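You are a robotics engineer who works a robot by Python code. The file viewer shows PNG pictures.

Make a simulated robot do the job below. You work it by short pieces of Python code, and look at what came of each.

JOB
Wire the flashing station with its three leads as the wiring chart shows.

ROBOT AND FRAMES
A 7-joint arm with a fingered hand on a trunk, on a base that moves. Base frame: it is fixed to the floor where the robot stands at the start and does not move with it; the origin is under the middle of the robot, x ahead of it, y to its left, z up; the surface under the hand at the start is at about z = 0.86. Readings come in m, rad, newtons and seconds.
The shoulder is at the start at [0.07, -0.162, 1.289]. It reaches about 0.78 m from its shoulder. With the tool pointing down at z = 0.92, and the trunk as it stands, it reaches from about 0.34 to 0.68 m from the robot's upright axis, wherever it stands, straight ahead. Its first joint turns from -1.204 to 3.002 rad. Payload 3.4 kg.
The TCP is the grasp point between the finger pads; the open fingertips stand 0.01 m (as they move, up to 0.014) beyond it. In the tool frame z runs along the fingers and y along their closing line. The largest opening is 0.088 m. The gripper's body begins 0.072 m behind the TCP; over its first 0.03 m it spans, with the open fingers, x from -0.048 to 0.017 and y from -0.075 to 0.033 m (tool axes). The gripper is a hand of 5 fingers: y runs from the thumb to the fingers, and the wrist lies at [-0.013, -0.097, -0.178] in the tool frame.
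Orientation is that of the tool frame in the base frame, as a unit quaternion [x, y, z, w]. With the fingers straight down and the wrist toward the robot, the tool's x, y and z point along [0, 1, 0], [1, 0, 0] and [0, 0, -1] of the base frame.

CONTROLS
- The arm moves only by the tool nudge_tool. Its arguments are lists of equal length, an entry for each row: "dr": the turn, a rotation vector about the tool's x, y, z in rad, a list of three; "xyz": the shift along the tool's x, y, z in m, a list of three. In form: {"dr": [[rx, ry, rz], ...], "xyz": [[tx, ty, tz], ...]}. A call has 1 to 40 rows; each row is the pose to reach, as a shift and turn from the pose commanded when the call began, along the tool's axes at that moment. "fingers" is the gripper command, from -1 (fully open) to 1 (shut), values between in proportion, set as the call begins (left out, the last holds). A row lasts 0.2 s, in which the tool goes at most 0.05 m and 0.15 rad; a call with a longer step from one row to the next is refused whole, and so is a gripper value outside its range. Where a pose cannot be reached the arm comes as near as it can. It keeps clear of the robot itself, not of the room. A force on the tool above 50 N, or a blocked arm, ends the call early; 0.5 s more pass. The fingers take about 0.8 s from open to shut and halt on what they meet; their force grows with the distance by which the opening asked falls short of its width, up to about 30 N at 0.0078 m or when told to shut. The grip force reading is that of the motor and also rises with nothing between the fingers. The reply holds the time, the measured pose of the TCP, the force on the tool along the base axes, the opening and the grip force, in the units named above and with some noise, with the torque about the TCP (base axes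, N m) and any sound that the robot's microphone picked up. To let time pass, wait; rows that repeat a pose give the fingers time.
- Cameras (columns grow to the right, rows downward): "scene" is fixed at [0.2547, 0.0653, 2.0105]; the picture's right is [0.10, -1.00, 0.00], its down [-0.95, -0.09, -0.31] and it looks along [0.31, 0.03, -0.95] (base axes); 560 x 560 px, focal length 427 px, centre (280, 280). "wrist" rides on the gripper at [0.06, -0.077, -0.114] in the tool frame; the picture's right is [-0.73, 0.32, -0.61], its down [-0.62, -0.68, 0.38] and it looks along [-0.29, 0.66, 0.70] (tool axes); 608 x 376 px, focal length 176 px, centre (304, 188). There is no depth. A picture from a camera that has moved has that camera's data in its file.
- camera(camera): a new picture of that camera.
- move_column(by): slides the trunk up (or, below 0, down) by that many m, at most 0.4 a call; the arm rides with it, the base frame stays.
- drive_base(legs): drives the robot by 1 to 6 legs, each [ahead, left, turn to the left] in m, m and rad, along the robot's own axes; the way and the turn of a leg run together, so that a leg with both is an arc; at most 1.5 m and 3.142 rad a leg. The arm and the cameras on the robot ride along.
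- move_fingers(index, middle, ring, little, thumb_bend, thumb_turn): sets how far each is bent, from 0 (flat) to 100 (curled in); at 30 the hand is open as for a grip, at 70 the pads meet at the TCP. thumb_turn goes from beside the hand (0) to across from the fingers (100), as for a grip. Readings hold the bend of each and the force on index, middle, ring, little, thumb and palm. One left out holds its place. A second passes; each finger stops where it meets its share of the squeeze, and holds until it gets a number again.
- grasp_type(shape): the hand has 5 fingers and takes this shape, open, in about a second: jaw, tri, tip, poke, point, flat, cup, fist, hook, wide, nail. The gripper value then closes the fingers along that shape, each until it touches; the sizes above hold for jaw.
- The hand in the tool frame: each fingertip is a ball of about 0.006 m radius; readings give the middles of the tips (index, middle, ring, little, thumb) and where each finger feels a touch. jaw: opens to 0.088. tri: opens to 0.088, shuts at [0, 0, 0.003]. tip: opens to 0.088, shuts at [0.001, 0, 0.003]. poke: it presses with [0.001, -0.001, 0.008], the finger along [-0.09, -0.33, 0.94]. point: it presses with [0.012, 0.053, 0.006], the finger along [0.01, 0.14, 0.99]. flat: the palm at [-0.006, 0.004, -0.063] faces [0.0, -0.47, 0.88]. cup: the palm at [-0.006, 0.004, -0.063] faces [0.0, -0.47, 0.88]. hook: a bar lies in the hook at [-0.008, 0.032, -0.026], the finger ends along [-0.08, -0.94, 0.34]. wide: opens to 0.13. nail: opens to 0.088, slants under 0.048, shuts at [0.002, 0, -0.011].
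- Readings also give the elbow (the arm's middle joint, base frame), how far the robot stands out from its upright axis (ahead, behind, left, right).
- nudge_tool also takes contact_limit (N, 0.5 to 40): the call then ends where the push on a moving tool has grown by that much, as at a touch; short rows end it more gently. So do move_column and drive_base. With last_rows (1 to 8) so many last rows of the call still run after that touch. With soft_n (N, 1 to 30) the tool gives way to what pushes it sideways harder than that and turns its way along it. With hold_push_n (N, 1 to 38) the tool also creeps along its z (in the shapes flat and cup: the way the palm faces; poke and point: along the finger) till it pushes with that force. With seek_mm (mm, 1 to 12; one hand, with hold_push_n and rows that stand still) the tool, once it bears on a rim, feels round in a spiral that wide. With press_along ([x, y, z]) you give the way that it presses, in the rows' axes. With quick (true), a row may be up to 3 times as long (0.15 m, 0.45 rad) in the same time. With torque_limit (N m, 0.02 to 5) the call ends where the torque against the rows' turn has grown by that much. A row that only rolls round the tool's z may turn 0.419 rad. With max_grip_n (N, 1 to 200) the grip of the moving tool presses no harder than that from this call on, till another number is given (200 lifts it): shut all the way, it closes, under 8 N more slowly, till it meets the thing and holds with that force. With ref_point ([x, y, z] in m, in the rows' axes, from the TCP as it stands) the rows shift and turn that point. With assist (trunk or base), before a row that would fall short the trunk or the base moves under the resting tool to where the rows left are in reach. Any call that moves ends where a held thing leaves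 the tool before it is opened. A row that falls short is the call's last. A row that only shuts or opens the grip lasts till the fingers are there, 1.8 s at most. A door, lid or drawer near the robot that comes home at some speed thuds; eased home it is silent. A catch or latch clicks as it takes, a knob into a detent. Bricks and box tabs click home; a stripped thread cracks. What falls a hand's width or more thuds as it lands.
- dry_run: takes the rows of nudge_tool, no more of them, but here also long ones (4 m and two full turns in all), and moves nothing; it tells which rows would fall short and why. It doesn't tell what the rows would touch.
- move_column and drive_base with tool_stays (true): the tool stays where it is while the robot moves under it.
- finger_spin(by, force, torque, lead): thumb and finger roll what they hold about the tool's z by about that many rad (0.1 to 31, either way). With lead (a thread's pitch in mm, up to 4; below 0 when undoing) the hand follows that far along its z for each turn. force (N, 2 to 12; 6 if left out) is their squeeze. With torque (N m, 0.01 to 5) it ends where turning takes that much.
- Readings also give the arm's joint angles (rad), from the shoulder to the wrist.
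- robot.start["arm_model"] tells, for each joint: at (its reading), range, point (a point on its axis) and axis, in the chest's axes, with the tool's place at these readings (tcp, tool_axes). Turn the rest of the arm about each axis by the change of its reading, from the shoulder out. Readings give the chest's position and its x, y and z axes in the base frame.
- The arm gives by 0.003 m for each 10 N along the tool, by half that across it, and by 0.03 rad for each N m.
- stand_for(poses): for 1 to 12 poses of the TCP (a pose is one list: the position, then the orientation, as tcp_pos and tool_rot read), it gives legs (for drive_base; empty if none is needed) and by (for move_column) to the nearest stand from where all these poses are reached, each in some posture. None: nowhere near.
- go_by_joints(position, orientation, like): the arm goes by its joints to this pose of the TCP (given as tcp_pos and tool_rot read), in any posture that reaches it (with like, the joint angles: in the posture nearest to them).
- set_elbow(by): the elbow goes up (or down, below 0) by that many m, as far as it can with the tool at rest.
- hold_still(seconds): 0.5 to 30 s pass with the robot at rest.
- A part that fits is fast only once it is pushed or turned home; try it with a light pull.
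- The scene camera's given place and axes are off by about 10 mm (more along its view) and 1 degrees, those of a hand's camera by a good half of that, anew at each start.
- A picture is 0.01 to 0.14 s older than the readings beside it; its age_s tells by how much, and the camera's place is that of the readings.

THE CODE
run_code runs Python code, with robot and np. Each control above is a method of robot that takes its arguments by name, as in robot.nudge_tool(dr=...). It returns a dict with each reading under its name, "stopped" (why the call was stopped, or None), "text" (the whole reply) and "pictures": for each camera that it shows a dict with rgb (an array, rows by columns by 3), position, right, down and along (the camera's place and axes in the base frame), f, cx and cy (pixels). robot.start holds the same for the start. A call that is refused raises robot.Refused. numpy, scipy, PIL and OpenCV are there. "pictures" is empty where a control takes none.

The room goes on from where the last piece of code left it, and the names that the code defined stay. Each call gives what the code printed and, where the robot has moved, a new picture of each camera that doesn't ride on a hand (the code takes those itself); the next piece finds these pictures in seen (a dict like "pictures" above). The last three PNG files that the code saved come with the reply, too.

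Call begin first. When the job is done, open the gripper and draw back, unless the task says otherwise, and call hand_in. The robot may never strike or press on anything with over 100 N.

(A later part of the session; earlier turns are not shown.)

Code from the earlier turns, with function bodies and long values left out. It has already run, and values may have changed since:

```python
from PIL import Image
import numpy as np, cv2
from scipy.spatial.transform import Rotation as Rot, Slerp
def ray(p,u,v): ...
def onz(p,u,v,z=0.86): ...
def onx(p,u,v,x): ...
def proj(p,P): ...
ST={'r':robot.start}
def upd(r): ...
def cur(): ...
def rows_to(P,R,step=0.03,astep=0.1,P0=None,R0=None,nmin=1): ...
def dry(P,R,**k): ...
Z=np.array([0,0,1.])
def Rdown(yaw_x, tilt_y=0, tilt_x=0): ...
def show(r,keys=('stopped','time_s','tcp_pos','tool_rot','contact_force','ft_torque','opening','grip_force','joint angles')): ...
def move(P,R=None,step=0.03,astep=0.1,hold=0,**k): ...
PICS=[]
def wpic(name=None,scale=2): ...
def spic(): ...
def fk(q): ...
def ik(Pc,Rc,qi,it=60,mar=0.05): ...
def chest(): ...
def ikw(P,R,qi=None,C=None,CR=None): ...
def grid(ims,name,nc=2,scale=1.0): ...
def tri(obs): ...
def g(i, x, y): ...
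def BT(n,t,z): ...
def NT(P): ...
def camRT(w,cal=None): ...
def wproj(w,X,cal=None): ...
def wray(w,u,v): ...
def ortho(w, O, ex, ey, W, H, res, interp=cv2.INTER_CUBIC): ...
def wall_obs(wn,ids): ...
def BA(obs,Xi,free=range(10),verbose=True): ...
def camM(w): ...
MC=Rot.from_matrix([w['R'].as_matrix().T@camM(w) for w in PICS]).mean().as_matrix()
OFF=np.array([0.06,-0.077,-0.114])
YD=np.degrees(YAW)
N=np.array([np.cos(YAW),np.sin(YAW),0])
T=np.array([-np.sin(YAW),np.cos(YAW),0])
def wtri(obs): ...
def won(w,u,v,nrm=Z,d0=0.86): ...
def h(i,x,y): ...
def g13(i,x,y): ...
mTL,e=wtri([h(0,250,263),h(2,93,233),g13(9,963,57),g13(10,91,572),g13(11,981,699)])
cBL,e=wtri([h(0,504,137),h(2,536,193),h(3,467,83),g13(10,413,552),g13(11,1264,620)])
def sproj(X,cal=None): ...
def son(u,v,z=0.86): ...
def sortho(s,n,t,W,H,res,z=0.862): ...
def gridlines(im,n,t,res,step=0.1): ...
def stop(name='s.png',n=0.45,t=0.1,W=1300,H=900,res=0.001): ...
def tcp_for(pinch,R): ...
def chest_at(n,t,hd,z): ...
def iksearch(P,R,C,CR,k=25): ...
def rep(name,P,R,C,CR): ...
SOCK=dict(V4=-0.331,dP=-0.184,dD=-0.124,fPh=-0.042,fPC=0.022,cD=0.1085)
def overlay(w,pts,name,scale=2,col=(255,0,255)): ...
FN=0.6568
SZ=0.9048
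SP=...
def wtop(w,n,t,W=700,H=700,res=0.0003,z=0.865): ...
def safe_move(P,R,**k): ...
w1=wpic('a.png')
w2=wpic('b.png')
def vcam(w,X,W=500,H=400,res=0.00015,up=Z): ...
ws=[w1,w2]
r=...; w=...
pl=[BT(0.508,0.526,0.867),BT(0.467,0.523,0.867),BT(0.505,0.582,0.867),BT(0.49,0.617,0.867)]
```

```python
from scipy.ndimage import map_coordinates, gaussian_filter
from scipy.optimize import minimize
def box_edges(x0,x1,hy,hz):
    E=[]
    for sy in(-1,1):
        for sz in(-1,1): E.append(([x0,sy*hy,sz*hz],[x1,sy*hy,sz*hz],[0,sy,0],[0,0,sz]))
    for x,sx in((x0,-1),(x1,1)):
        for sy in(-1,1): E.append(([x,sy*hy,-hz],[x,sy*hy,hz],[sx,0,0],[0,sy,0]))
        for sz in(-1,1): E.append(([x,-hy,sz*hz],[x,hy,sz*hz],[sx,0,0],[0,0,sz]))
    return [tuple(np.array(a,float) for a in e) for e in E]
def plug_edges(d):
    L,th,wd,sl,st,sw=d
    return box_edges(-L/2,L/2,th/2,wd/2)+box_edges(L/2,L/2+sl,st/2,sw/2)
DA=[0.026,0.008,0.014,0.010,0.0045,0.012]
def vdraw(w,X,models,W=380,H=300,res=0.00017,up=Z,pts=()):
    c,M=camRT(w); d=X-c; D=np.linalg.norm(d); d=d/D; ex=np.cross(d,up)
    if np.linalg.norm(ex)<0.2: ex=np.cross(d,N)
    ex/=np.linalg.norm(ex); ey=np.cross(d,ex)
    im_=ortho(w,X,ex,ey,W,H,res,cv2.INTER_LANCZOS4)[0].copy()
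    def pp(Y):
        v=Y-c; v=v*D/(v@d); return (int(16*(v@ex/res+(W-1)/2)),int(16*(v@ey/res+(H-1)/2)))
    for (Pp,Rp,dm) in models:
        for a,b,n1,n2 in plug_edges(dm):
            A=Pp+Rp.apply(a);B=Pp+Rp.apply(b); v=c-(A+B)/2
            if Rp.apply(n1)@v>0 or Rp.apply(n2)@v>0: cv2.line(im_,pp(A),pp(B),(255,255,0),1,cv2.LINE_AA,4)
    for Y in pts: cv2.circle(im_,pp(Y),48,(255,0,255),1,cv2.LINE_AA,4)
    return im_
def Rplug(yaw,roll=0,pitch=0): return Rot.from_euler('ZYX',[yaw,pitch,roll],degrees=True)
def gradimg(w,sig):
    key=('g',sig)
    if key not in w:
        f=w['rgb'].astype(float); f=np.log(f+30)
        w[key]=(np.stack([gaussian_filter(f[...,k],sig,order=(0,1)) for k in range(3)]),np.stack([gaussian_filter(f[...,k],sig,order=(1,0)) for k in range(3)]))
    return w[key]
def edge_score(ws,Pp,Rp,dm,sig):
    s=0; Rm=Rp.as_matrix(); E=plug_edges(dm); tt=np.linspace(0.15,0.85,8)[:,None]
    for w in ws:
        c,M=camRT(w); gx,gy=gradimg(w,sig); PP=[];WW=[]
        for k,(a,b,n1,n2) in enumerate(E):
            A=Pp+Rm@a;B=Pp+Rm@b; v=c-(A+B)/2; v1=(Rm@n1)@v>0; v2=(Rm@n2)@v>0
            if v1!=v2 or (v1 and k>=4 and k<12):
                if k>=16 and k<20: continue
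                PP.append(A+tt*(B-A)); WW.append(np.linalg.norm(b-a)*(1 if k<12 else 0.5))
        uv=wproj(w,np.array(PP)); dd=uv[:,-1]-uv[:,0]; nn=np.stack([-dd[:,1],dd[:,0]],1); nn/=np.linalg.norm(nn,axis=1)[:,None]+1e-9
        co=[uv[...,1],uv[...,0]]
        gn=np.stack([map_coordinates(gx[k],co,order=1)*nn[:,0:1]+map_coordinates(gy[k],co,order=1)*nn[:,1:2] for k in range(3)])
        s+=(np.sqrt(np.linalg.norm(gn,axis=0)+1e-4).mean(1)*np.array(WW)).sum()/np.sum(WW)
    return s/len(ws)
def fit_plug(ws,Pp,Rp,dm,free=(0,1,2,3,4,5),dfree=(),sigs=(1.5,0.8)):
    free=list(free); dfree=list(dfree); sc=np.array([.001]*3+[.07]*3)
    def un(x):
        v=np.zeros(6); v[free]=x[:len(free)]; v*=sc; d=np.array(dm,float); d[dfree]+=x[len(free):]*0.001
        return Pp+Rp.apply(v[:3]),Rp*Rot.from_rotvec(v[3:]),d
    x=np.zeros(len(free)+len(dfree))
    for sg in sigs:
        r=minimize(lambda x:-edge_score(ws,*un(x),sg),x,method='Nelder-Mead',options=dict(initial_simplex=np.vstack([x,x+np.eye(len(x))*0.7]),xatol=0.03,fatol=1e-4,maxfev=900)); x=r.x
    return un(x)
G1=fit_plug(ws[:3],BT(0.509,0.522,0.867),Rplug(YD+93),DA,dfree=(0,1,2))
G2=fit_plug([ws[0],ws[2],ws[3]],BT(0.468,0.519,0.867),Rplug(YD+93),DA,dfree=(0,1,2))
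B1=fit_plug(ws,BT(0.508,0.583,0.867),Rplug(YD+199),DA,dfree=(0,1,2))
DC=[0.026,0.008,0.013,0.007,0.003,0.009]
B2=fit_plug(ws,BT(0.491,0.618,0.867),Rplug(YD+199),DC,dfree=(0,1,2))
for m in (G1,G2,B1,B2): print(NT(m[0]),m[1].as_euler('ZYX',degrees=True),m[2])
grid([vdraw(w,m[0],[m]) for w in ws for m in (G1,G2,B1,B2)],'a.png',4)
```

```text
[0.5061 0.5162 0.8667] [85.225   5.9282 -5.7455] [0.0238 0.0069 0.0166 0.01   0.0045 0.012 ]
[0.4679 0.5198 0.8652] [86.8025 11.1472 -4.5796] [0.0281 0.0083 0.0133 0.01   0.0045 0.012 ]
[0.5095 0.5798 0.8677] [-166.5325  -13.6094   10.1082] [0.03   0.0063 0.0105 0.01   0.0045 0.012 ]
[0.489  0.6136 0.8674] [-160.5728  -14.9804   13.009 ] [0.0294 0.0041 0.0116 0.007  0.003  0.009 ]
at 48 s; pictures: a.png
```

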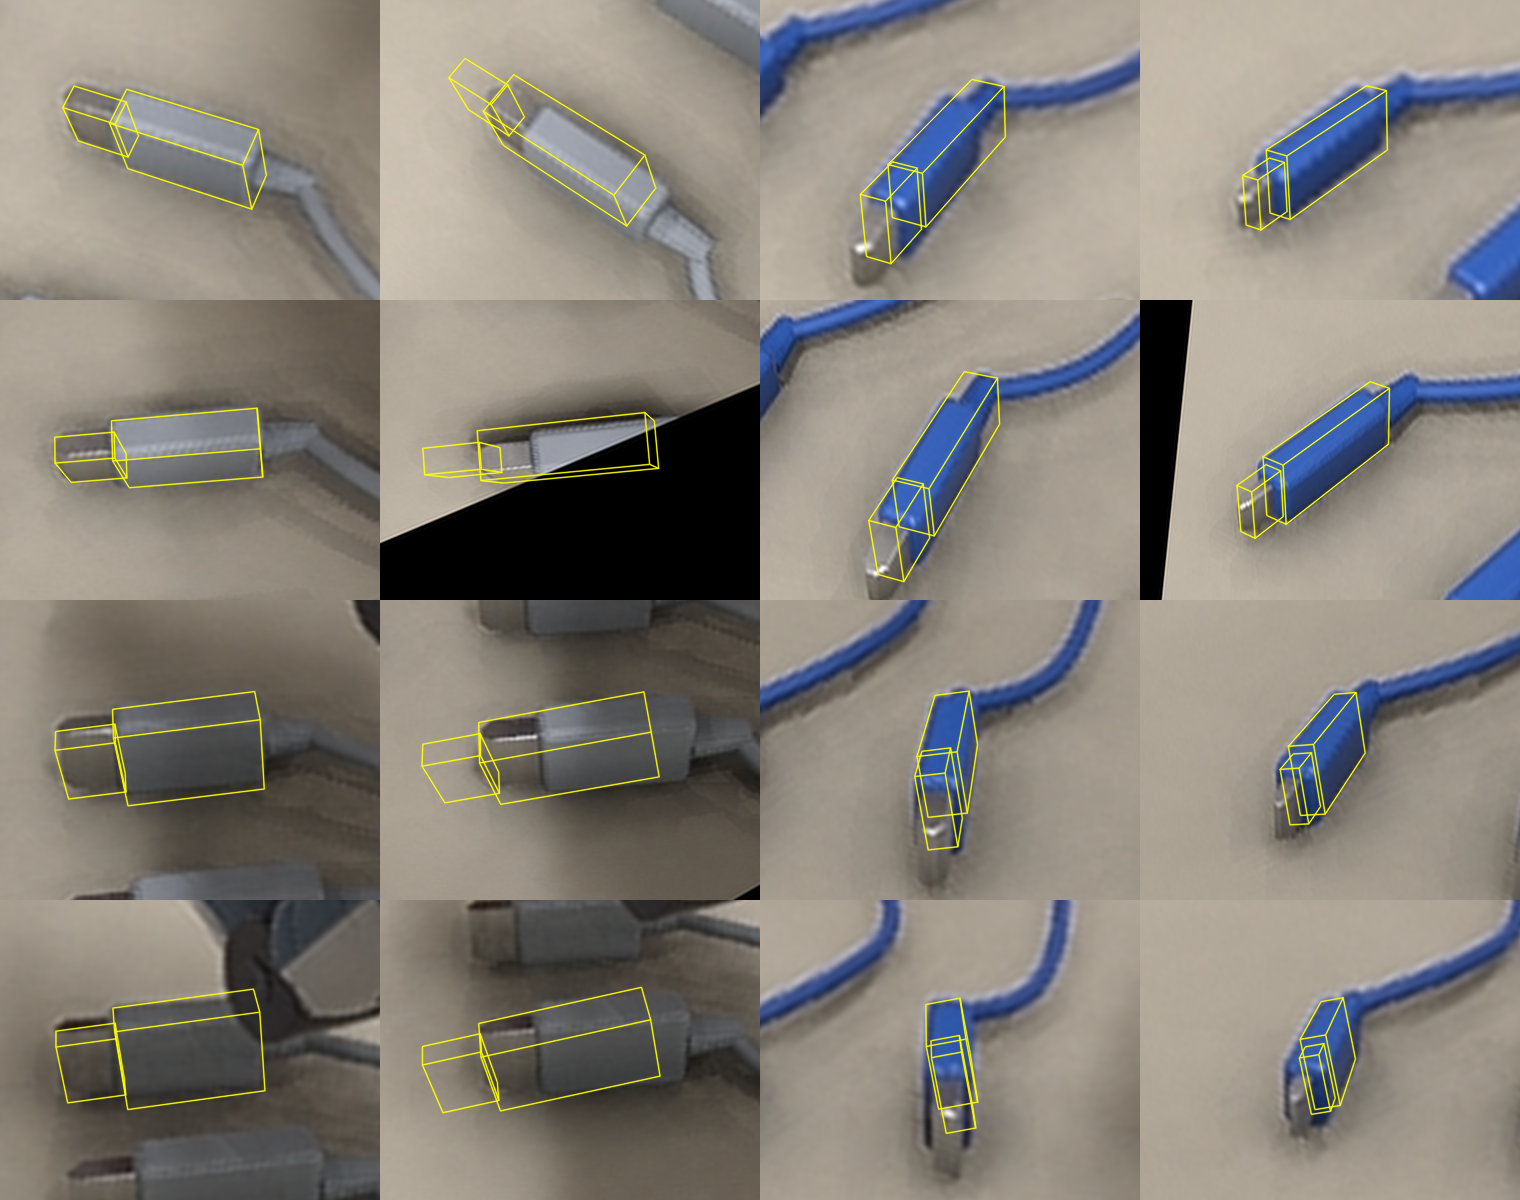

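```python
def vray(w,X,px,py,W=380,H=300,res=0.00017,up=Z):
    c,M=camRT(w); d=X-c; d=d/np.linalg.norm(d); ex=np.cross(d,up)
    if np.linalg.norm(ex)<0.2: ex=np.cross(d,N)
    ex/=np.linalg.norm(ex); ey=np.cross(d,ex)
    Y=X+ex*(px-(W-1)/2)*res+ey*(py-(H-1)/2)*res
    return c,(Y-c)/np.linalg.norm(Y-c)
def rtri(rays):
    A=np.zeros((3,3)); b=np.zeros(3)
    for c,d in rays: M=np.eye(3)-np.outer(d,d); A+=M; b+=M@c
    X=np.linalg.solve(A,b); return X,np.array([np.linalg.norm(np.cross(X-c,d)) for c,d in rays])
picks={0:([(118,140),(114,160),(117,160),(115,162)],[(352,224),(372,168),(375,152),None]),
1:([(135,112),None,(122,157),(120,160)],[(336,268),None,None,None]),
2:([(128,255),(140,270),(195,245),(208,232)],[(260,84),(257,77),(227,88),(210,100)]),
3:([(108,222),(108,230),(156,230),(171,225)],[(268,100),(275,103),(244,100),(225,110)])}
def rz(r,z): c,d=r; return c+d*(z-c[2])/d[2]
PL={}
for k,(tp,bt) in picks.items():
    a,e=rtri([vray(w,pl[k],*p_) for w,p_ in zip(ws,tp) if p_]); rs=[vray(w,pl[k],*p_) for w,p_ in zip(ws,bt) if p_]
    b,e2=rtri(rs) if len(rs)>1 else (rz(rs[0],a[2]),0)
    d=a-b; print(k,NT(a),NT(b),np.linalg.norm(d).round(4),np.degrees(np.arctan2(d[1],d[0])).round(1),e,e2); PL[k]=(a,b)
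def Rins(roll,tilt):
    # plug axis along N; roll 0: hand down; roll 90: thumb up, hand pointing left
    return Rot.from_rotvec(N*np.radians(roll))*Rdown(YD,tilt)
print(Rins(90,25).as_matrix())
C,CR=chest()
for roll in (0,45,90):
  for k,t in SOCK.items():
    R=Rins(roll,25); rep(f'{roll} {k}',tcp_for(BT(0.64,t,0.905),R),R,C,CR)
```

```text
0 [0.5041 0.5381 0.8669] [0.5084 0.4952 0.8677] 0.0431 88.8 [0.0006 0.0003 0.0004 0.0003] [0.0005 0.0003 0.0006]
1 [0.4657 0.5347 0.8661] [0.469  0.4915 0.8661] 0.0434 87.5 [0.0003 0.0003 0.0001] 0
2 [0.4841 0.5712 0.8661] [0.5239 0.5847 0.8676] 0.0421 -168.2 [0.0005 0.0001 0.0006 0.0004] [0.0007 0.0001 0.0008 0.0006]
3 [0.4715 0.6084 0.8654] [0.5082 0.6209 0.8664] 0.0388 -168.2 [0.0011 0.0002 0.0008 0.0006] [0.0009 0.0003 0.0008 0.0007]
[[ 0.8485 -0.      0.5292]
 [-0.5292 -0.      0.8485]
 [ 0.     -1.     -0.    ]]
0 V4 10 0.17 [ 1.53  2.39 -2.27  1.26  0.85 -0.84  2.5 ] [ 0.35 -0.23  1.21]
0 dP 10 0.65 [ 0.14  1.91 -1.75  1.63 -2.11  0.57  0.33] [ 0.46 -0.05  1.29]
0 dD 11 0.65 [ 0.14  1.92 -1.55  1.7  -2.04  0.77  0.26] [ 0.46 -0.05  1.3 ]
0 fPh 10 0.49 [-0.2   1.91 -1.07  1.72 -1.91  0.93  0.26] [ 0.47 -0.01  1.29]
0 fPC 10 0.55 [ 1.07  0.25  1.79  1.67 -1.46 -0.86  1.22] [0.33 0.26 1.07]
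0 cD 4 0.56 [ 1.21  0.16  1.8   1.53 -1.8  -0.83  1.57] [0.31 0.29 1.11]
45 V4 11 0.17 [-0.98  1.14 -2.03  0.44 -1.19 -1.24  0.71] [ 0.41 -0.16  1.14]
45 dP 10 0.47 [ 2.49  1.4   1.43  1.37 -1.48 -0.91  0.26] [ 0.48 -0.03  1.24]
45 dD 11 0.44 [ 0.5   2.01 -2.13  1.54 -2.05 -0.28  0.36] [ 0.44 -0.1   1.3 ]
45 fPh 11 0.54 [ 0.45  2.02 -1.84  1.7  -0.41 -0.   -1.25] [ 0.44 -0.09  1.31]
45 fPC 12 0.57 [ 0.18  1.99 -1.51  1.76  0.74 -0.11 -2.28] [ 0.46 -0.05  1.32]
45 cD 10 0.46 [ 1.64  1.97 -2.11  1.76 -2.05  0.92  0.08] [ 0.44 -0.13  1.2 ]
90 V4 0
90 dP 8 0.07 [ 2.01  2.35 -2.34  0.46 -0.35  1.34 -1.99] [ 0.36 -0.19  1.11]
90 dD 10 0.15 [ 1.82  2.41 -2.34  0.96 -0.23  0.98 -1.93] [ 0.34 -0.22  1.14]
90 fPh 12 0.17 [ 1.69  2.34 -2.39  1.29 -0.02  0.66 -1.97] [ 0.36 -0.21  1.17]
90 fPC 11 0.33 [ 0.61  1.79 -2.24  1.45 -1.7  -0.98  0.36] [ 0.46 -0.08  1.24]
90 cD 11 0.34 [ 1.06  1.86 -2.23  1.58 -1.81 -0.53  0.29] [ 0.45 -0.1   1.23]
at 48 s; pictures: none, as the robot has not moved
```

```python
def grip(f,n=3,**k):
    return upd(robot.nudge_tool(dr=[[0,0,0]]*n,xyz=[[0,0,0]]*n,fingers=float(f),**k))
def fo(o): return 1-2*o/0.088
r=safe_move(BT(0.47,0.50,0.97),Rdown(90,20,0),hold=1); show(r)
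ims=[]
for sh in ('tri','tip'):
    r=upd(robot.grasp_type(shape=sh))
    for o in (0.02,0.008):
        r=grip(fo(o)); print(sh,o,r['opening'],r['fingertips'],r['bend'])
        w=wpic(); ims.append(w['rgb'][130:330,220:440])
grid(ims,'a.png',2,3)
```

```text
{'stopped': None, 'time_s': 49.7, 'tcp_pos': [0.5287, 0.4391, 0.9701], 'tool_rot': [0.695, 0.698, 0.125, -0.123], 'contact_force': [-0.5, 0.2, -0.5], 'ft_torque': [0.0, 0.0, 0.0], 'opening': 0.0223, 'grip_force': 0.1, 'joint angles': [1.77, 0.901, -2.164, 1.574, 0.897, -1.136, 2.293]}
tri 0.02 0.0201 [[0.0071, 0.0159, 0.0027], [-0.0073, 0.0154, 0.0033], [-0.0215, -0.0057, -0.0477], [-0.0307, -0.0069, -0.0522], [0.0, -0.017, 0.0022]] [61.0, 62.0, 95.0, 96.0, 60.0, 100.0]
tri 0.008 0.0078 [[0.0068, 0.0102, 0.0037], [-0.0071, 0.0109, 0.0028], [-0.0208, -0.0056, -0.0457], [-0.0301, -0.0073, -0.0515], [-0.0004, -0.0101, 0.0017]] [67.0, 66.0, 95.0, 96.0, 67.0, 100.0]
tip 0.02 0.0184 [[-0.0006, 0.0157, 0.0038], [-0.0071, -0.0028, -0.0395], [-0.0208, -0.0056, -0.0457], [-0.0312, -0.0058, -0.0516], [0.0005, -0.0171, 0.003]] [60.0, 93.0, 95.0, 96.0, 62.0, 100.0]
tip 0.008 0.0079 [[0.0012, 0.0097, 0.003], [-0.0066, -0.0033, -0.0399], [-0.0208, -0.0057, -0.0468], [-0.031, -0.0068, -0.0519], [-0.0002, -0.0113, 0.0038]] [66.0, 93.0, 95.0, 96.0, 66.0, 100.0]
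at 58 s; pictures: scene, a.png
```

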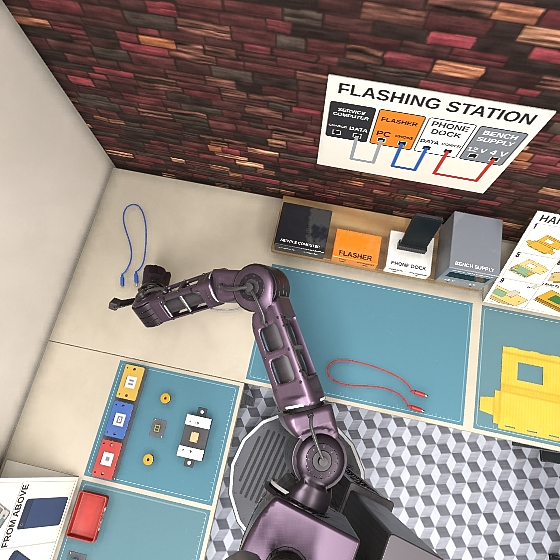

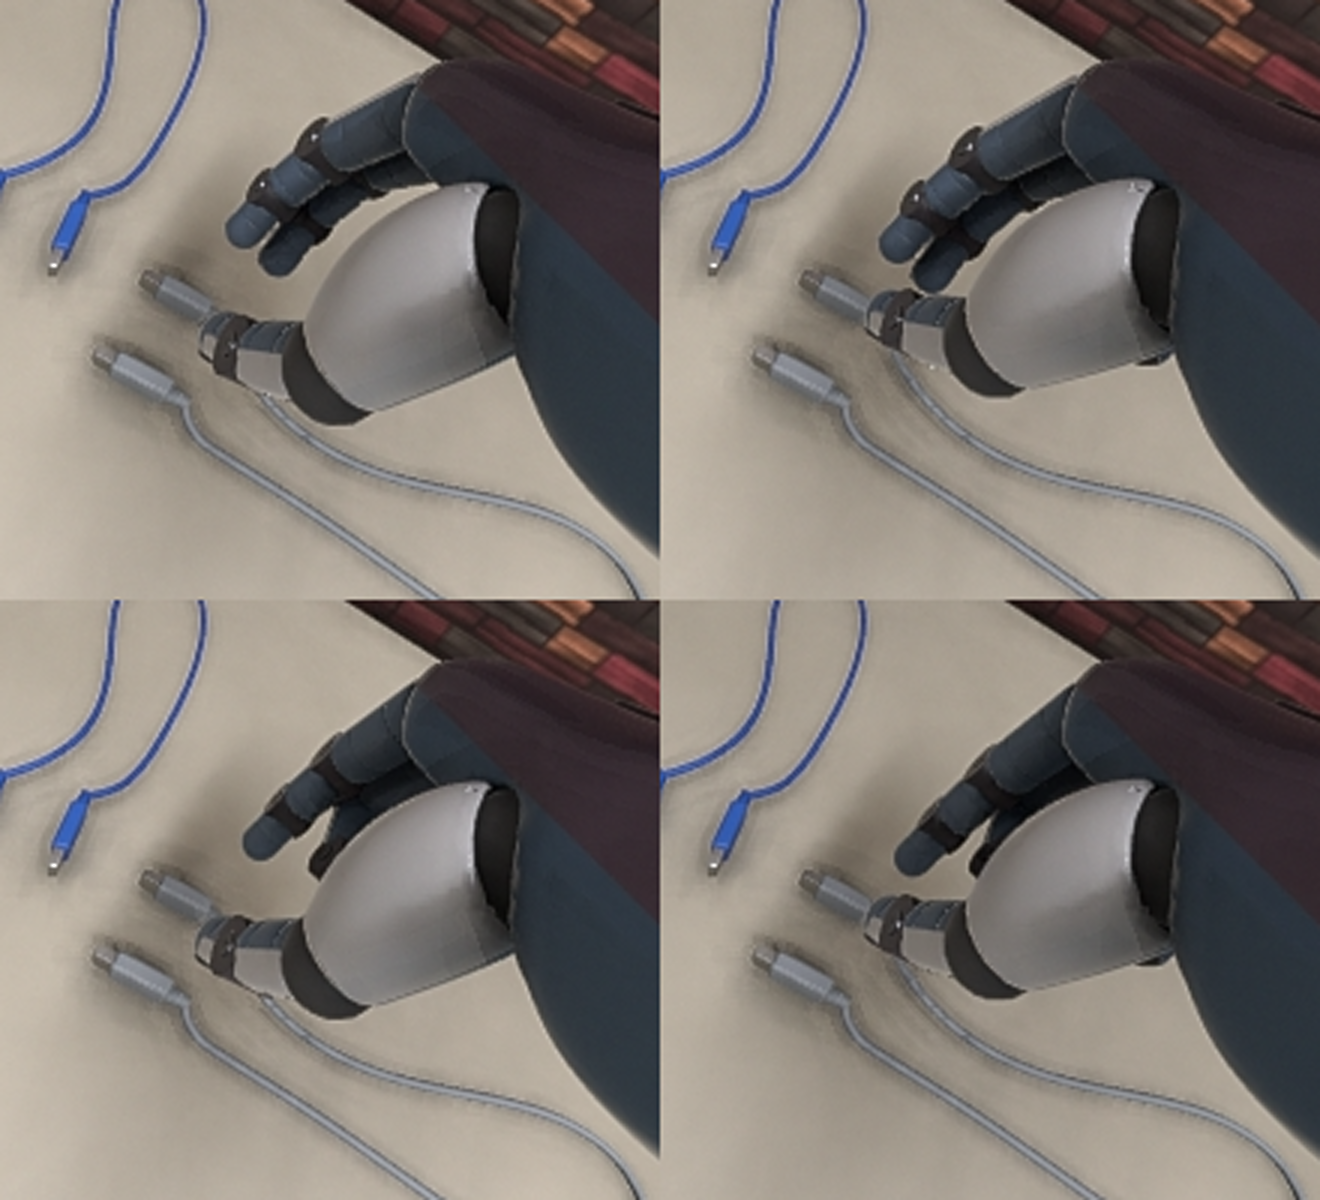

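```python
def toolR(w): return camM(w)@MC.T
offs=np.array([toolR(w).T@(w['position']-w['P']) for w in PICS]); print(offs[-12:])
w=PICS[-1]
tips=[([0.0071,0.0159,0.0027],(301.7,206.0)),([-0.0073,0.0154,0.0033],(313,215.3)),([0.0068,0.0102,0.0037],(299.3,211)),([-0.0071,0.0109,0.0028],(310.7,220.3)),([-0.0006,0.0157,0.0038],(307.3,210.7)),([0.0012,0.0097,0.003],(304.7,216)),([0.0014,0.0172,-0.0106],(633/2,406/2))]
for off in (OFF,offs[-1],offs.mean(0)):
    Pt=w['position']-toolR(w)@off
    print(off,np.array([wproj(w,Pt+toolR(w)@np.array(t))-np.array(uv)+0.33 for t,uv in tips]).mean(0))
```

```text
[[ 0.0589 -0.0815 -0.1151]
 [ 0.0601 -0.0796 -0.1136]
 [ 0.0598 -0.0777 -0.113 ]
 [ 0.0616 -0.0789 -0.1143]
 [ 0.061  -0.0795 -0.1141]
 [ 0.0601 -0.0799 -0.1124]
 [ 0.06   -0.0793 -0.1149]
 [ 0.0596 -0.0776 -0.1131]
 [ 0.0594 -0.0787 -0.1135]
 [ 0.0594 -0.0787 -0.1135]
 [ 0.0594 -0.0787 -0.1135]
 [ 0.0594 -0.0787 -0.1135]]
[ 0.06  -0.077 -0.114] [0.7253 0.2271]
[ 0.0594 -0.0787 -0.1135] [ 1.2109 -1.8276]
[ 0.0605 -0.0791 -0.1138] [ 2.0393 -1.4184]
at 58 s; pictures: none, as the robot has not moved
```

```python
OFFH=np.array([0.0596,-0.0769,-0.1142]); PIN=np.array([0.0005,-0.0005,0.0033])
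def hp(w=None):
    if w is None: w=wpic()
    Rt=toolR(w); return w['position']-Rt@OFFH,Rot.from_matrix(Rt)
def go(P,R,step=0.03,astep=0.1,hold=1,check=True,**k):
    P0,R0=hp(); dr,xyz=rows_to(P,R,step,astep,P0,R0)
    assert len(dr)+hold<=40,'too many rows'
    if check and (np.linalg.norm(P-P0)>0.02 or (R0.inv()*R).magnitude()>0.1):
        t=robot.dry_run(dr=dr,xyz=xyz)['text']
        if not t.startswith('every'): raise RuntimeError(t[:400])
    dr+=[dr[-1]]*hold; xyz+=[xyz[-1]]*hold
    r=upd(robot.nudge_tool(dr=dr,xyz=xyz,**k))
    if r['stopped']: print('STOPPED',r['stopped'],r['contact_force'])
    return r
def fine(P,R,tol=0.0004,atol=0.006,n=4,**k):
    for i in range(n):
        P0,R0=hp(); e=np.linalg.norm(P0-P); ea=(R0.inv()*R).magnitude()
        if e<tol and ea<atol: break
        r=go(P,R,hold=2,**k)
        if r['stopped']: break
    P0,R0=hp(); return NT(P0-P),(R0.inv()*R).magnitude()
r=grip(fo(0.022))
a,b=PL[1]; d=(a-b); d[2]=0; d/=np.linalg.norm(d); yawp=np.degrees(np.arctan2(d[1],d[0]))
Gp=a-d*0.025; Gp[2]=0.8668
Rg=Rdown(yawp,25)
r=go(tcp_for(Gp+0.025*Z,Rg),Rg); print(fine(tcp_for(Gp+0.025*Z,Rg),Rg)); show(ST['r'])
w=wpic()
def mdl(a,b,roll=0,dm=DA):
    d=(a-b)/np.linalg.norm(a-b); return (a-d*(dm[3]+dm[0]/2),Rplug(np.degrees(np.arctan2(d[1],d[0])),roll,-np.degrees(np.arcsin(d[2]))),dm)
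Image.fromarray(vdraw(w,Gp,[mdl(*PL[0]),mdl(*PL[1])],900,800,0.00015,pts=[Gp])).save('a.png')
```

```text
(array([ 0.0003, -0.0001, -0.0001]), 0.005290804927427925)
{'stopped': None, 'time_s': 60.3, 'tcp_pos': [0.5293, 0.447, 0.8944], 'tool_rot': [0.707, 0.675, 0.155, -0.147], 'contact_force': [-0.2, -0.6, -0.1], 'ft_torque': [0.0, -0.01, 0.04], 'opening': 0.0206, 'grip_force': 0.1, 'joint angles': [1.58, 0.845, -2.145, 1.477, 0.74, -1.044, 2.512]}
at 60 s; pictures: scene, a.png
```

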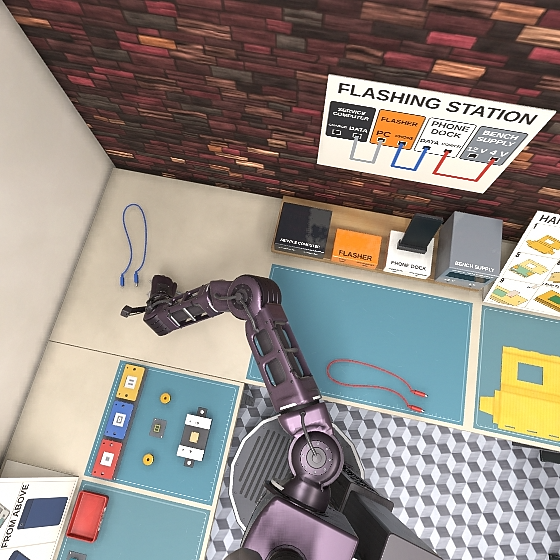

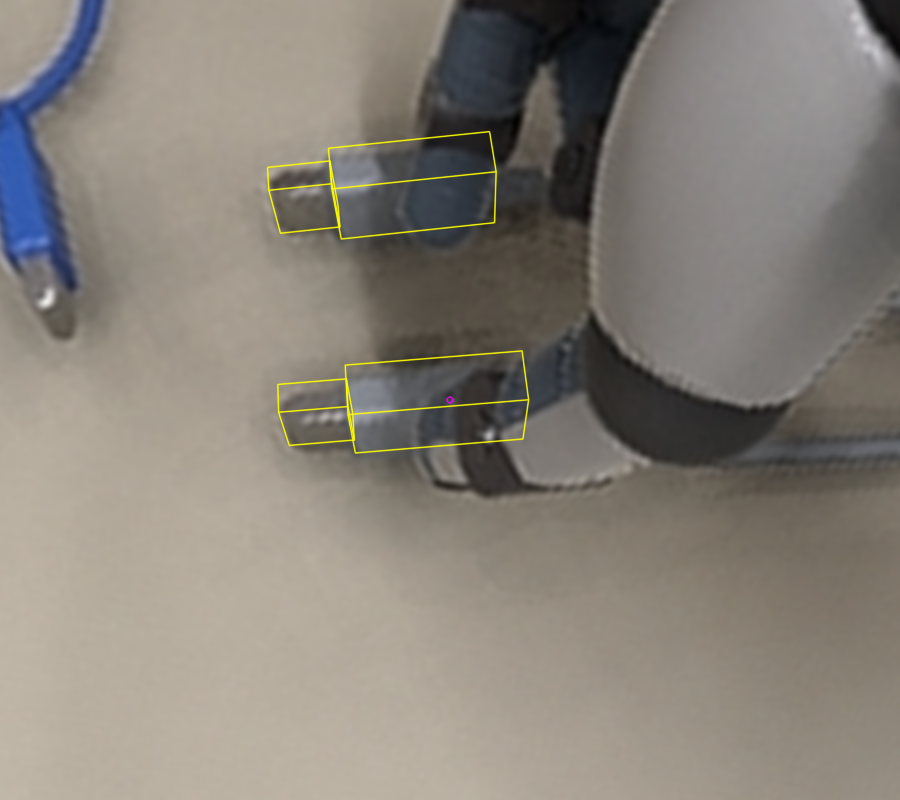

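```python
Gp2=Gp-0.0007*N
r=go(tcp_for(Gp2+0.006*Z,Rg),Rg,step=0.005,contact_limit=3); print(r['contact_force'])
r=go(tcp_for(Gp2-0.004*Z,Rg),Rg,step=0.001,hold=0,contact_limit=2); print(r['text'])
w=wpic(); P,R=hp(w); print(NT(P+R.apply(PIN)),NT(Gp))
Image.fromarray(vdraw(w,Gp,[mdl(*PL[0]),mdl(*PL[1])],900,800,0.00015,pts=[Gp])).save('a.png')
```

```text
[-0.5, 0.2, -0.1]
STOPPED stopped in row 9: the force on the tool changed by as much as was asked; the commanded pose now lies on the row's line, as far along as the tool got [-0.4, -0.5, -0.2]
time_s: 63.8
tcp_pos: [0.5285, 0.4477, 0.8711]
tool_rot: [0.706, 0.674, 0.156, -0.15]
contact_force: [-0.4, -0.5, -0.2]
ft_torque: [-0.01, 0.04, 0.01]
opening: 0.0208
grip_force: 0.0
shape: tip
bend: [60.0, 93.0, 95.0, 96.0, 61.0, 100.0]
finger forces: [0.0, 0.1, 0.0, 0.1, 0.0, 0.0]
fingertips: [[0.0005, 0.0166, 0.0029], [-0.0076, -0.0023, -0.0387], [-0.022, -0.0062, -0.0462], [-0.031, -0.0068, -0.0519], [0.0, -0.0186, 0.0026]]
joint angles: [1.484, 0.833, -2.086, 1.429, 0.681, -1.025, 2.531]
elbow: [0.4526, 0.1448, 1.1714]
joints allow a turn about the tool's z of: [1.396, -1.396]
trunk travel left (down, up): [-0.691, 0.249]
robot x, y, heading: [0.0001, 0.0022, 1.221]
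stands out: [0.617, 0.261, 0.261, 0.449]
chest position: [0.0035, 0.0005, 1.2058]
chest axes: [[0.3459, 0.9383, -0.0009], [-0.9383, 0.3459, 0.002], [0.0022, 0.0002, 1.0]]
stopped in row 9: the force on the tool changed by as much as was asked; the commanded pose now lies on the row's line, as far along as the tool got
[0.4653 0.5107 0.8661] [0.4676 0.5098 0.8668]
at 64 s; pictures: scene, a.png
```

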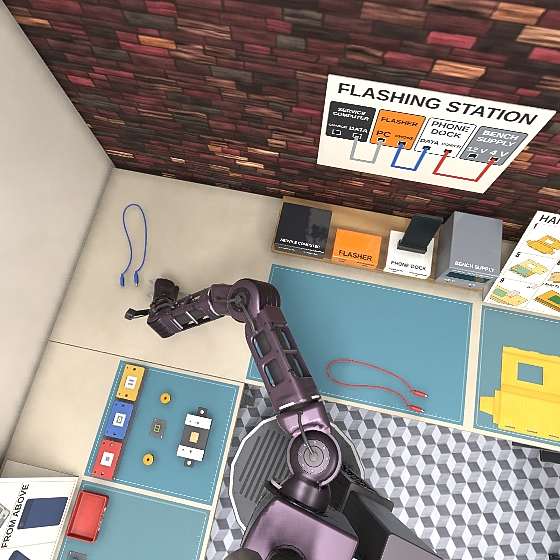

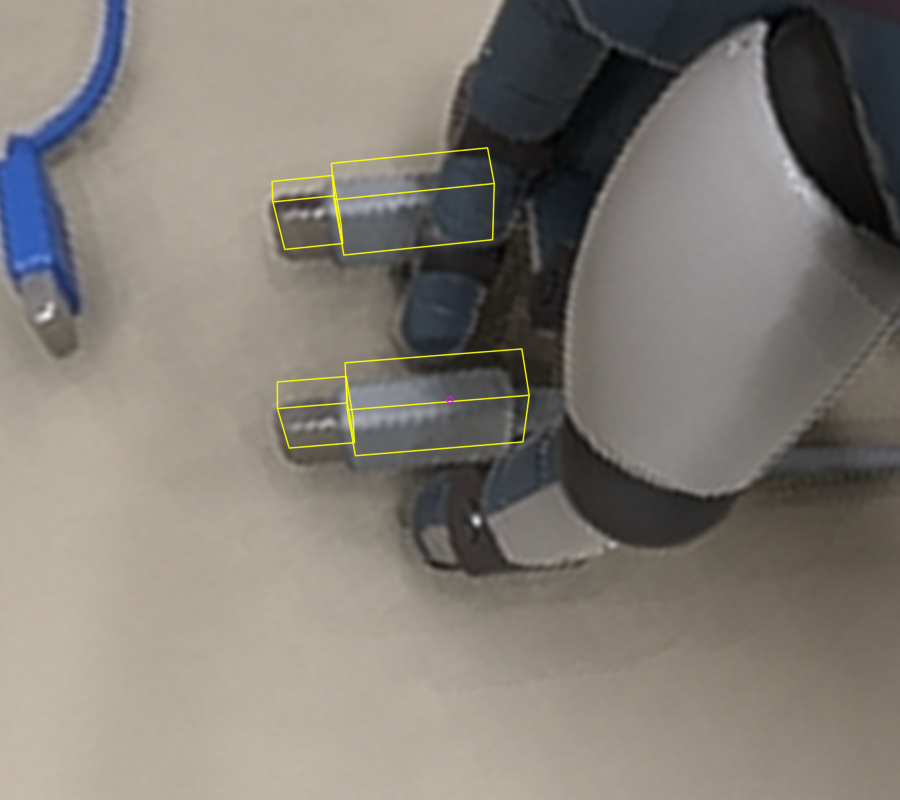

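```python
def rel(dP,dR=None,step=0.03,astep=0.1,hold=1,nmin=1,**k):
    # relative move in base axes, from the commanded pose
    P0,R0=hp(); R1=R0 if dR is None else dR*R0
    dr,xyz=rows_to(P0+np.asarray(dP),R1,step,astep,P0,R0,nmin)
    dr+=[dr[-1]]*hold; xyz+=[xyz[-1]]*hold
    r=upd(robot.nudge_tool(dr=dr,xyz=xyz,**k))
    if r['stopped']: print('STOPPED',r['stopped'][:90],r['contact_force'])
    return r
def fs(r): print({k:r.get(k) for k in ('opening','grip_force','finger forces','contact_force','mean force')},r['fingertips'][0],r['fingertips'][4],[ (k,r[k]) for k in r if 'touch' in k or 'sound' in k])
r=rel(0.0007*Z)
r=grip(1,n=4,max_grip_n=6); fs(r)
def hview(w,W=700,H=500,res=0.00012,models=(),pts=()):
    P,R=hp(w); return vdraw(w,P+R.apply(PIN),models,W,H,res,up=R.apply([np.sin(0.436),0,-np.cos(0.436)]),pts=pts)
i1=hview(wpic())
r=grip(1,n=4,max_grip_n=20); fs(r); print(r['text'])
i2=hview(wpic())
grid([i1,i2],'a.png')
```

```text
{'opening': 0.0048, 'grip_force': 5.5, 'finger forces': [5.4, 0.0, 0.0, 0.1, 5.4, 0.0], 'contact_force': [-0.3, 0.0, 0.3], 'mean force': [-0.16, -0.18, 0.0]} [0.0015, 0.0064, 0.0025] [0.0, -0.0091, 0.0023] [('touch', [[0.0016, 0.0033, 0.0032], None, None, None, [-0.0003, -0.0031, 0.003]])]
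{'opening': 0.0035, 'grip_force': 19.8, 'finger forces': [17.9, 0.1, 0.0, 0.0, 17.9, 0.0], 'contact_force': [0.0, 0.0, 0.3], 'mean force': [-0.05, 0.28, 0.02]} [0.0015, 0.0064, 0.0025] [-0.0007, -0.0075, 0.0026] [('touch', [[0.0005, 0.0042, 0.0032], None, None, None, [-0.0013, -0.0043, 0.0019]])]
time_s: 67.1
tcp_pos: [0.5271, 0.4486, 0.8712]
tool_rot: [0.706, 0.674, 0.156, -0.15]
contact_force: [0.0, 0.0, 0.3]
mean force: [-0.05, 0.28, 0.02]
ft_torque: [0.01, -0.01, -0.02]
opening: 0.0035
grip_force: 19.8
shape: tip
bend: [69.0, 100.0, 100.0, 100.0, 68.0, 100.0]
finger forces: [17.9, 0.1, 0.0, 0.0, 17.9, 0.0]
fingertips: [[0.0015, 0.0064, 0.0025], [-0.0075, -0.0013, -0.0493], [-0.0211, -0.0044, -0.0543], [-0.0311, -0.0047, -0.0598], [-0.0007, -0.0075, 0.0026]]
touch: [[0.0005, 0.0042, 0.0032], -, -, -, [-0.0013, -0.0043, 0.0019]]
joint angles: [1.482, 0.831, -2.086, 1.429, 0.682, -1.026, 2.531]
elbow: [0.4526, 0.1448, 1.1714]
joints allow a turn about the tool's z of: [1.396, -1.396]
trunk travel left (down, up): [-0.691, 0.249]
robot x, y, heading: [0.0001, 0.0022, 1.221]
stands out: [0.616, 0.261, 0.261, 0.448]
chest position: [0.0035, 0.0006, 1.2058]
chest axes: [[0.3459, 0.9383, -0.001], [-0.9383, 0.3459, 0.002], [0.0022, 0.0002, 1.0]]
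at 67 s; pictures: scene, a.png
```

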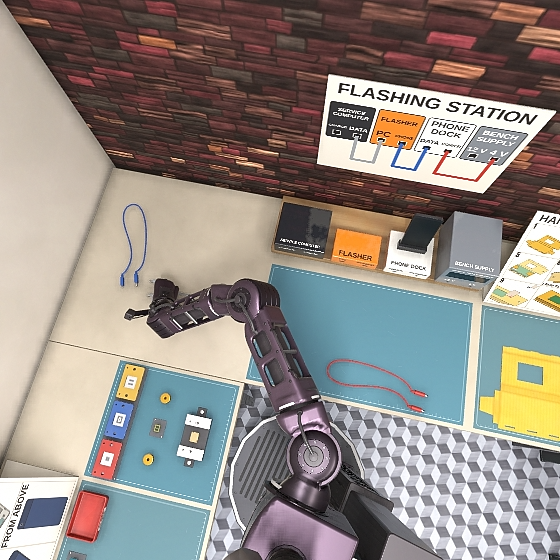

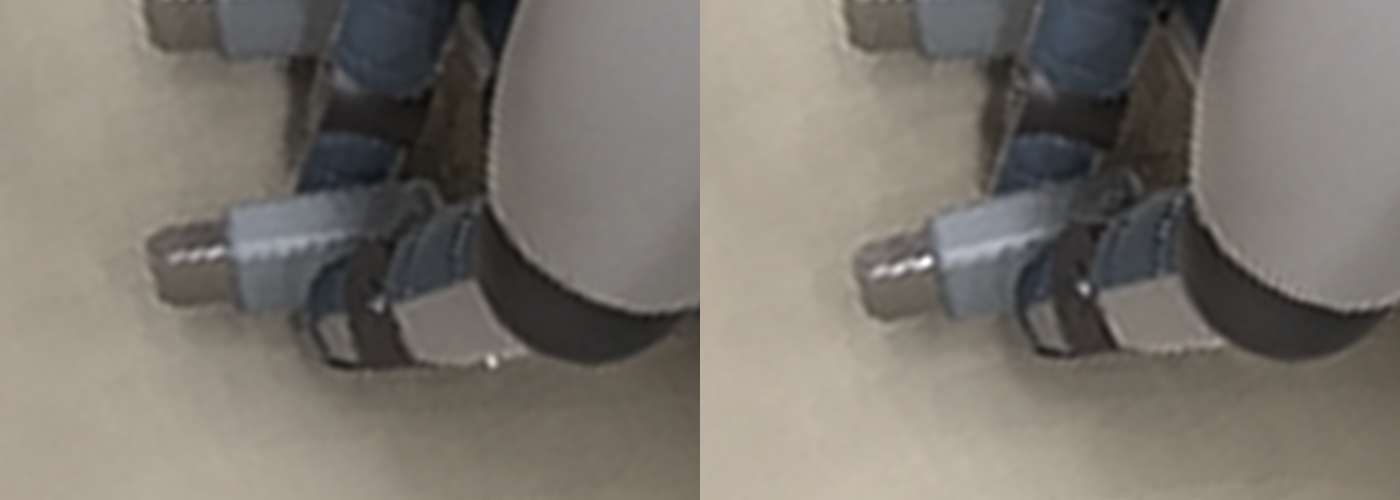

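```python
def tipsavg(n=6):
    L=[];Tc=[]
    for i in range(n):
        r=upd(robot.hold_still(seconds=0.5)); L.append([r['fingertips'][0],r['fingertips'][4]])
        t=r.get('touch')
        if t and t[0] and t[4]: Tc.append([t[0],t[4]])
    return np.mean(L,0),np.std(L,0),(np.mean(Tc,0) if Tc else None)
print(tipsavg())
TILT=25
# nominal plug frame in the tool frame (x to tip, y = thickness, z = width, up at pick-up)
def Rnom(tilt): return (Rdown(0,tilt)).inv()
def inhand(w,c,Rp,dm=DA):
    P,R=hp(w); return (P+R.apply(c),R*Rp,dm)
def hmodel(ax=0.0,dy=0,dz=0,yaw=0,pitch=0,roll=0,tilt=None):
    Rn=Rnom(TILT if tilt is None else tilt); Rp=Rn*Rplug(yaw,roll,pitch)
    return PIN+Rn.apply([0,dy,dz])+Rp.apply([ax,0,0]),Rp
DA=[0.025,0.0075,0.014,0.010,0.0045,0.012]
w=wpic()
ims=[hview(w,700,500,0.00008)]
for yw in (5,9,13):
    ims.append(hview(w,700,500,0.00008,models=[inhand(w,*hmodel(0.001,yaw=yw))]))
grid(ims,'a.png')
```

```text
(array([[ 0.0015,  0.0064,  0.0025],
       [ 0.0002, -0.0071,  0.0025]]), array([[0.    , 0.    , 0.    ],
       [0.0011, 0.0004, 0.0002]]), array([[ 0.0012,  0.0038,  0.0029],
       [ 0.0003, -0.0039,  0.0021]]))
at 70 s; pictures: scene, a.png
```

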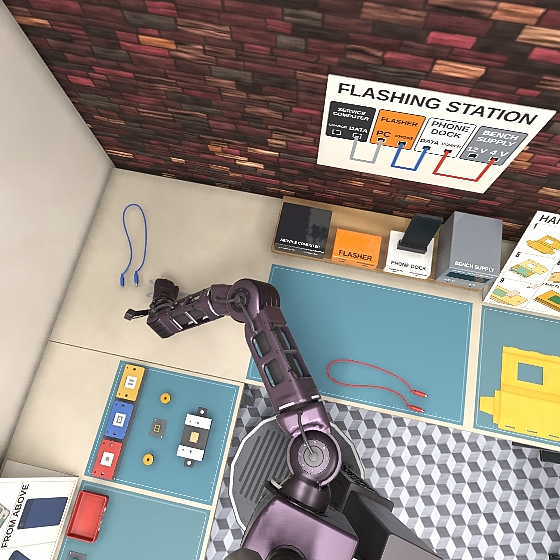

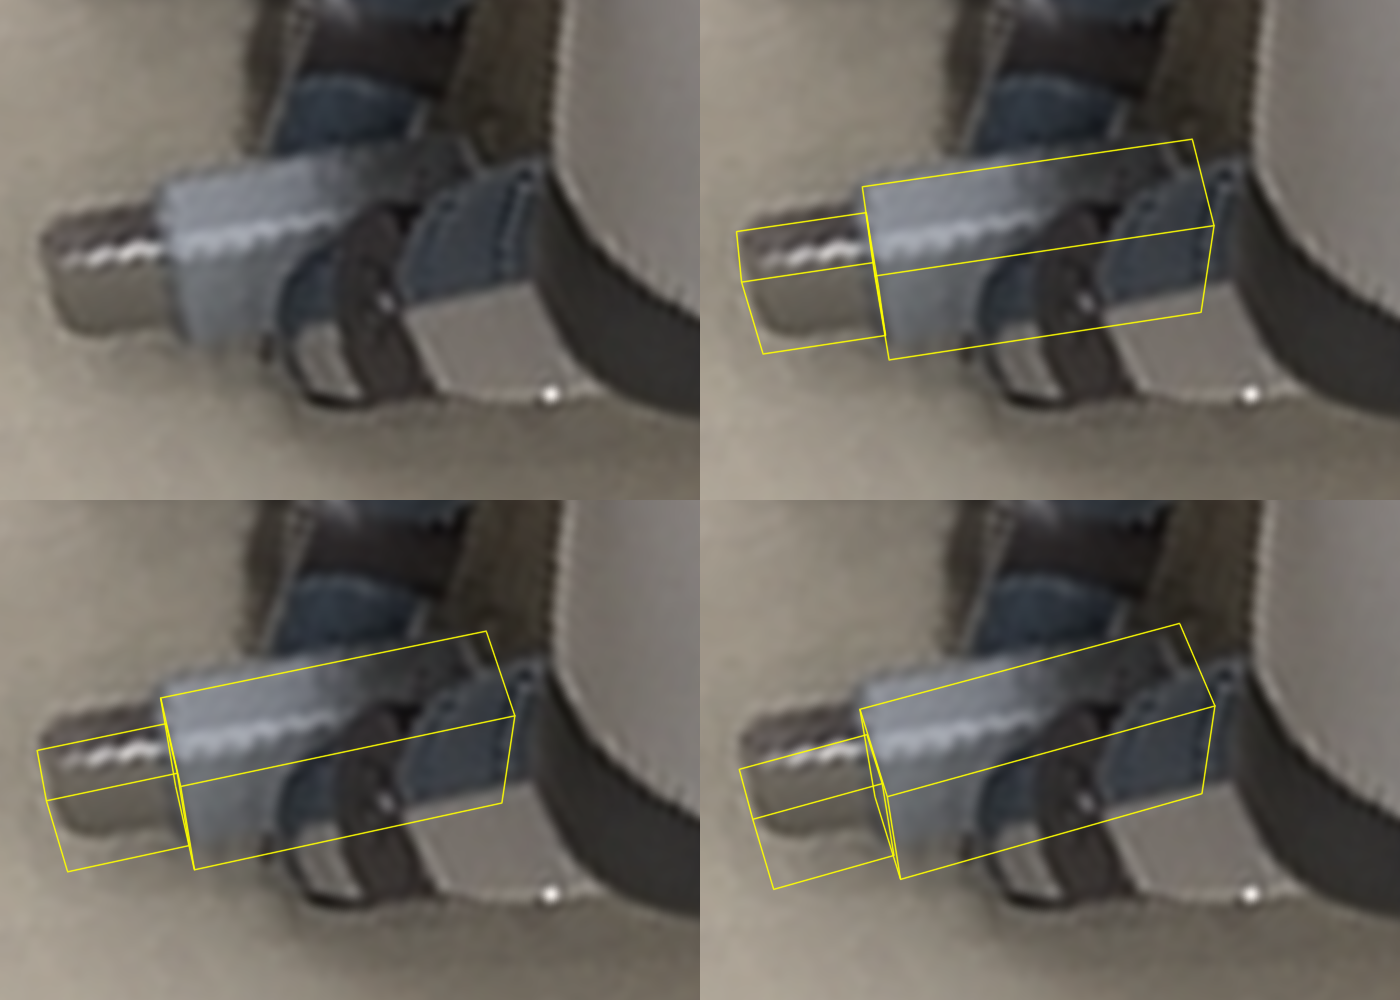

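```python
def path_rows(wps,step=0.03,astep=0.1,P0=None,R0=None):
    if P0 is None: P0,R0=hp()
    dr=[];xyz=[]; Pa,Ra=P0,R0
    for Pb,Rb in wps:
        rv=(Ra.inv()*Rb).as_rotvec(); n=int(max(1,np.ceil(np.linalg.norm(Pb-Pa)/step),np.ceil(np.linalg.norm(rv)/astep)))
        for i in range(1,n+1):
            Pi=Pa+(Pb-Pa)*i/n; Ri=Ra*Rot.from_rotvec(rv*i/n)
            dr.append(list(map(float,(R0.inv()*Ri).as_rotvec()))); xyz.append(list(map(float,R0.inv().apply(Pi-P0))))
        Pa,Ra=Pb,Rb
    return dr,xyz
def drypath(wps,step=0.06,astep=0.2):
    dr,xyz=path_rows(wps,step,astep); t=robot.dry_run(dr=dr,xyz=xyz)['text']; return len(dr),t.split('\nfingertips')[0]
def simpath(wps,q=None,P0=None,R0=None):
    if P0 is None: P0,R0=hp()
    q=np.array(ST['r']['joint angles']) if q is None else q
    Pa,Ra=P0,R0
    for Pb,Rb in wps:
        rv=(Ra.inv()*Rb).as_rotvec(); n=int(max(1,np.ceil(np.linalg.norm(Pb-Pa)/0.02),np.ceil(np.linalg.norm(rv)/0.08))); em=0
        for i in range(1,n+1):
            q,e,pts=ikw(Pa+(Pb-Pa)*i/n,Ra*Rot.from_rotvec(rv*i/n),q); em=max(em,e)
        print(q.round(2),round(em,4),'elbow',NT(pts[3]).round(2),'wrist',NT(pts[5]).round(2)); Pa,Ra=Pb,Rb
    return q
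P0,R0=hp()
R9=Rins(90,25)
wps=[(P0+0.07*Z,R0),(BT(0.42,0.25,0.95),Rot.from_euler('z',30,degrees=True)*Rins(40,25)),(BT(0.45,0.11,0.94),R9),(tcp_for(BT(0.645,0.1085,0.905),R9),R9)]
print(drypath(wps)); simpath(wps)
q=np.array(ST['r']['joint angles']); q2=q.copy(); q2[4]-=np.pi; q2[5]*=-1; q2[6]-=np.pi
q2,e,_=ikw(P0,R0,q2); print(q2,e); simpath(wps,q2)
```

```text
(19, 'would fall short: row 6, 7, 8, 9, 10, 11, 12, 13 (row 6: joint 6, 7 at its end (1 is at the shoulder); short by 0.015 m and 0.07 rad; another posture of the arm reaches the last pose; with assist the robot looks for a place from which the rows are in reach)')
[ 1.64  0.9  -2.07  1.56  0.77 -1.13  2.43] 0.0 elbow [0.44 0.19 1.21] wrist [0.38 0.41 1.09]
[-0.93  1.08  0.77  2.34  0.97 -1.36  2.95] 0.0664 elbow [ 0.43 -0.12  1.11] wrist [0.41 0.14 1.12]
[-1.08  0.15  0.94  2.39  1.15 -0.71  2.77] 0.0589 elbow [ 0.18 -0.24  1.05] wrist [ 0.36 -0.05  1.04]
[-0.86  0.63  0.99  1.59  1.64 -0.74  2.3 ] 0.0 elbow [ 0.33 -0.18  1.04] wrist [ 0.56 -0.05  1.  ]
[ 1.4738  0.826  -2.0854  1.4285 -2.4657  1.0237 -0.5996] 3.18453571912108e-05
[ 1.64  0.9  -2.07  1.56 -2.37  1.13 -0.71] 0.0 elbow [0.44 0.19 1.21] wrist [0.38 0.41 1.09]
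[ 0.64  1.67 -1.04  2.45 -2.19  1.3   0.47] 0.0054 elbow [ 0.48 -0.03  1.22] wrist [0.36 0.18 1.13]
[ 1.57  2.52 -2.34  2.36 -2.81  0.21  0.76] 0.0213 elbow [ 0.31 -0.25  1.19] wrist [ 0.38 -0.04  1.04]
[ 1.56  2.1  -2.35  1.59 -2.68 -0.27  0.9 ] 0.0111 elbow [ 0.41 -0.17  1.19] wrist [ 0.56 -0.05  1.  ]
at 70 s; pictures: scene
```

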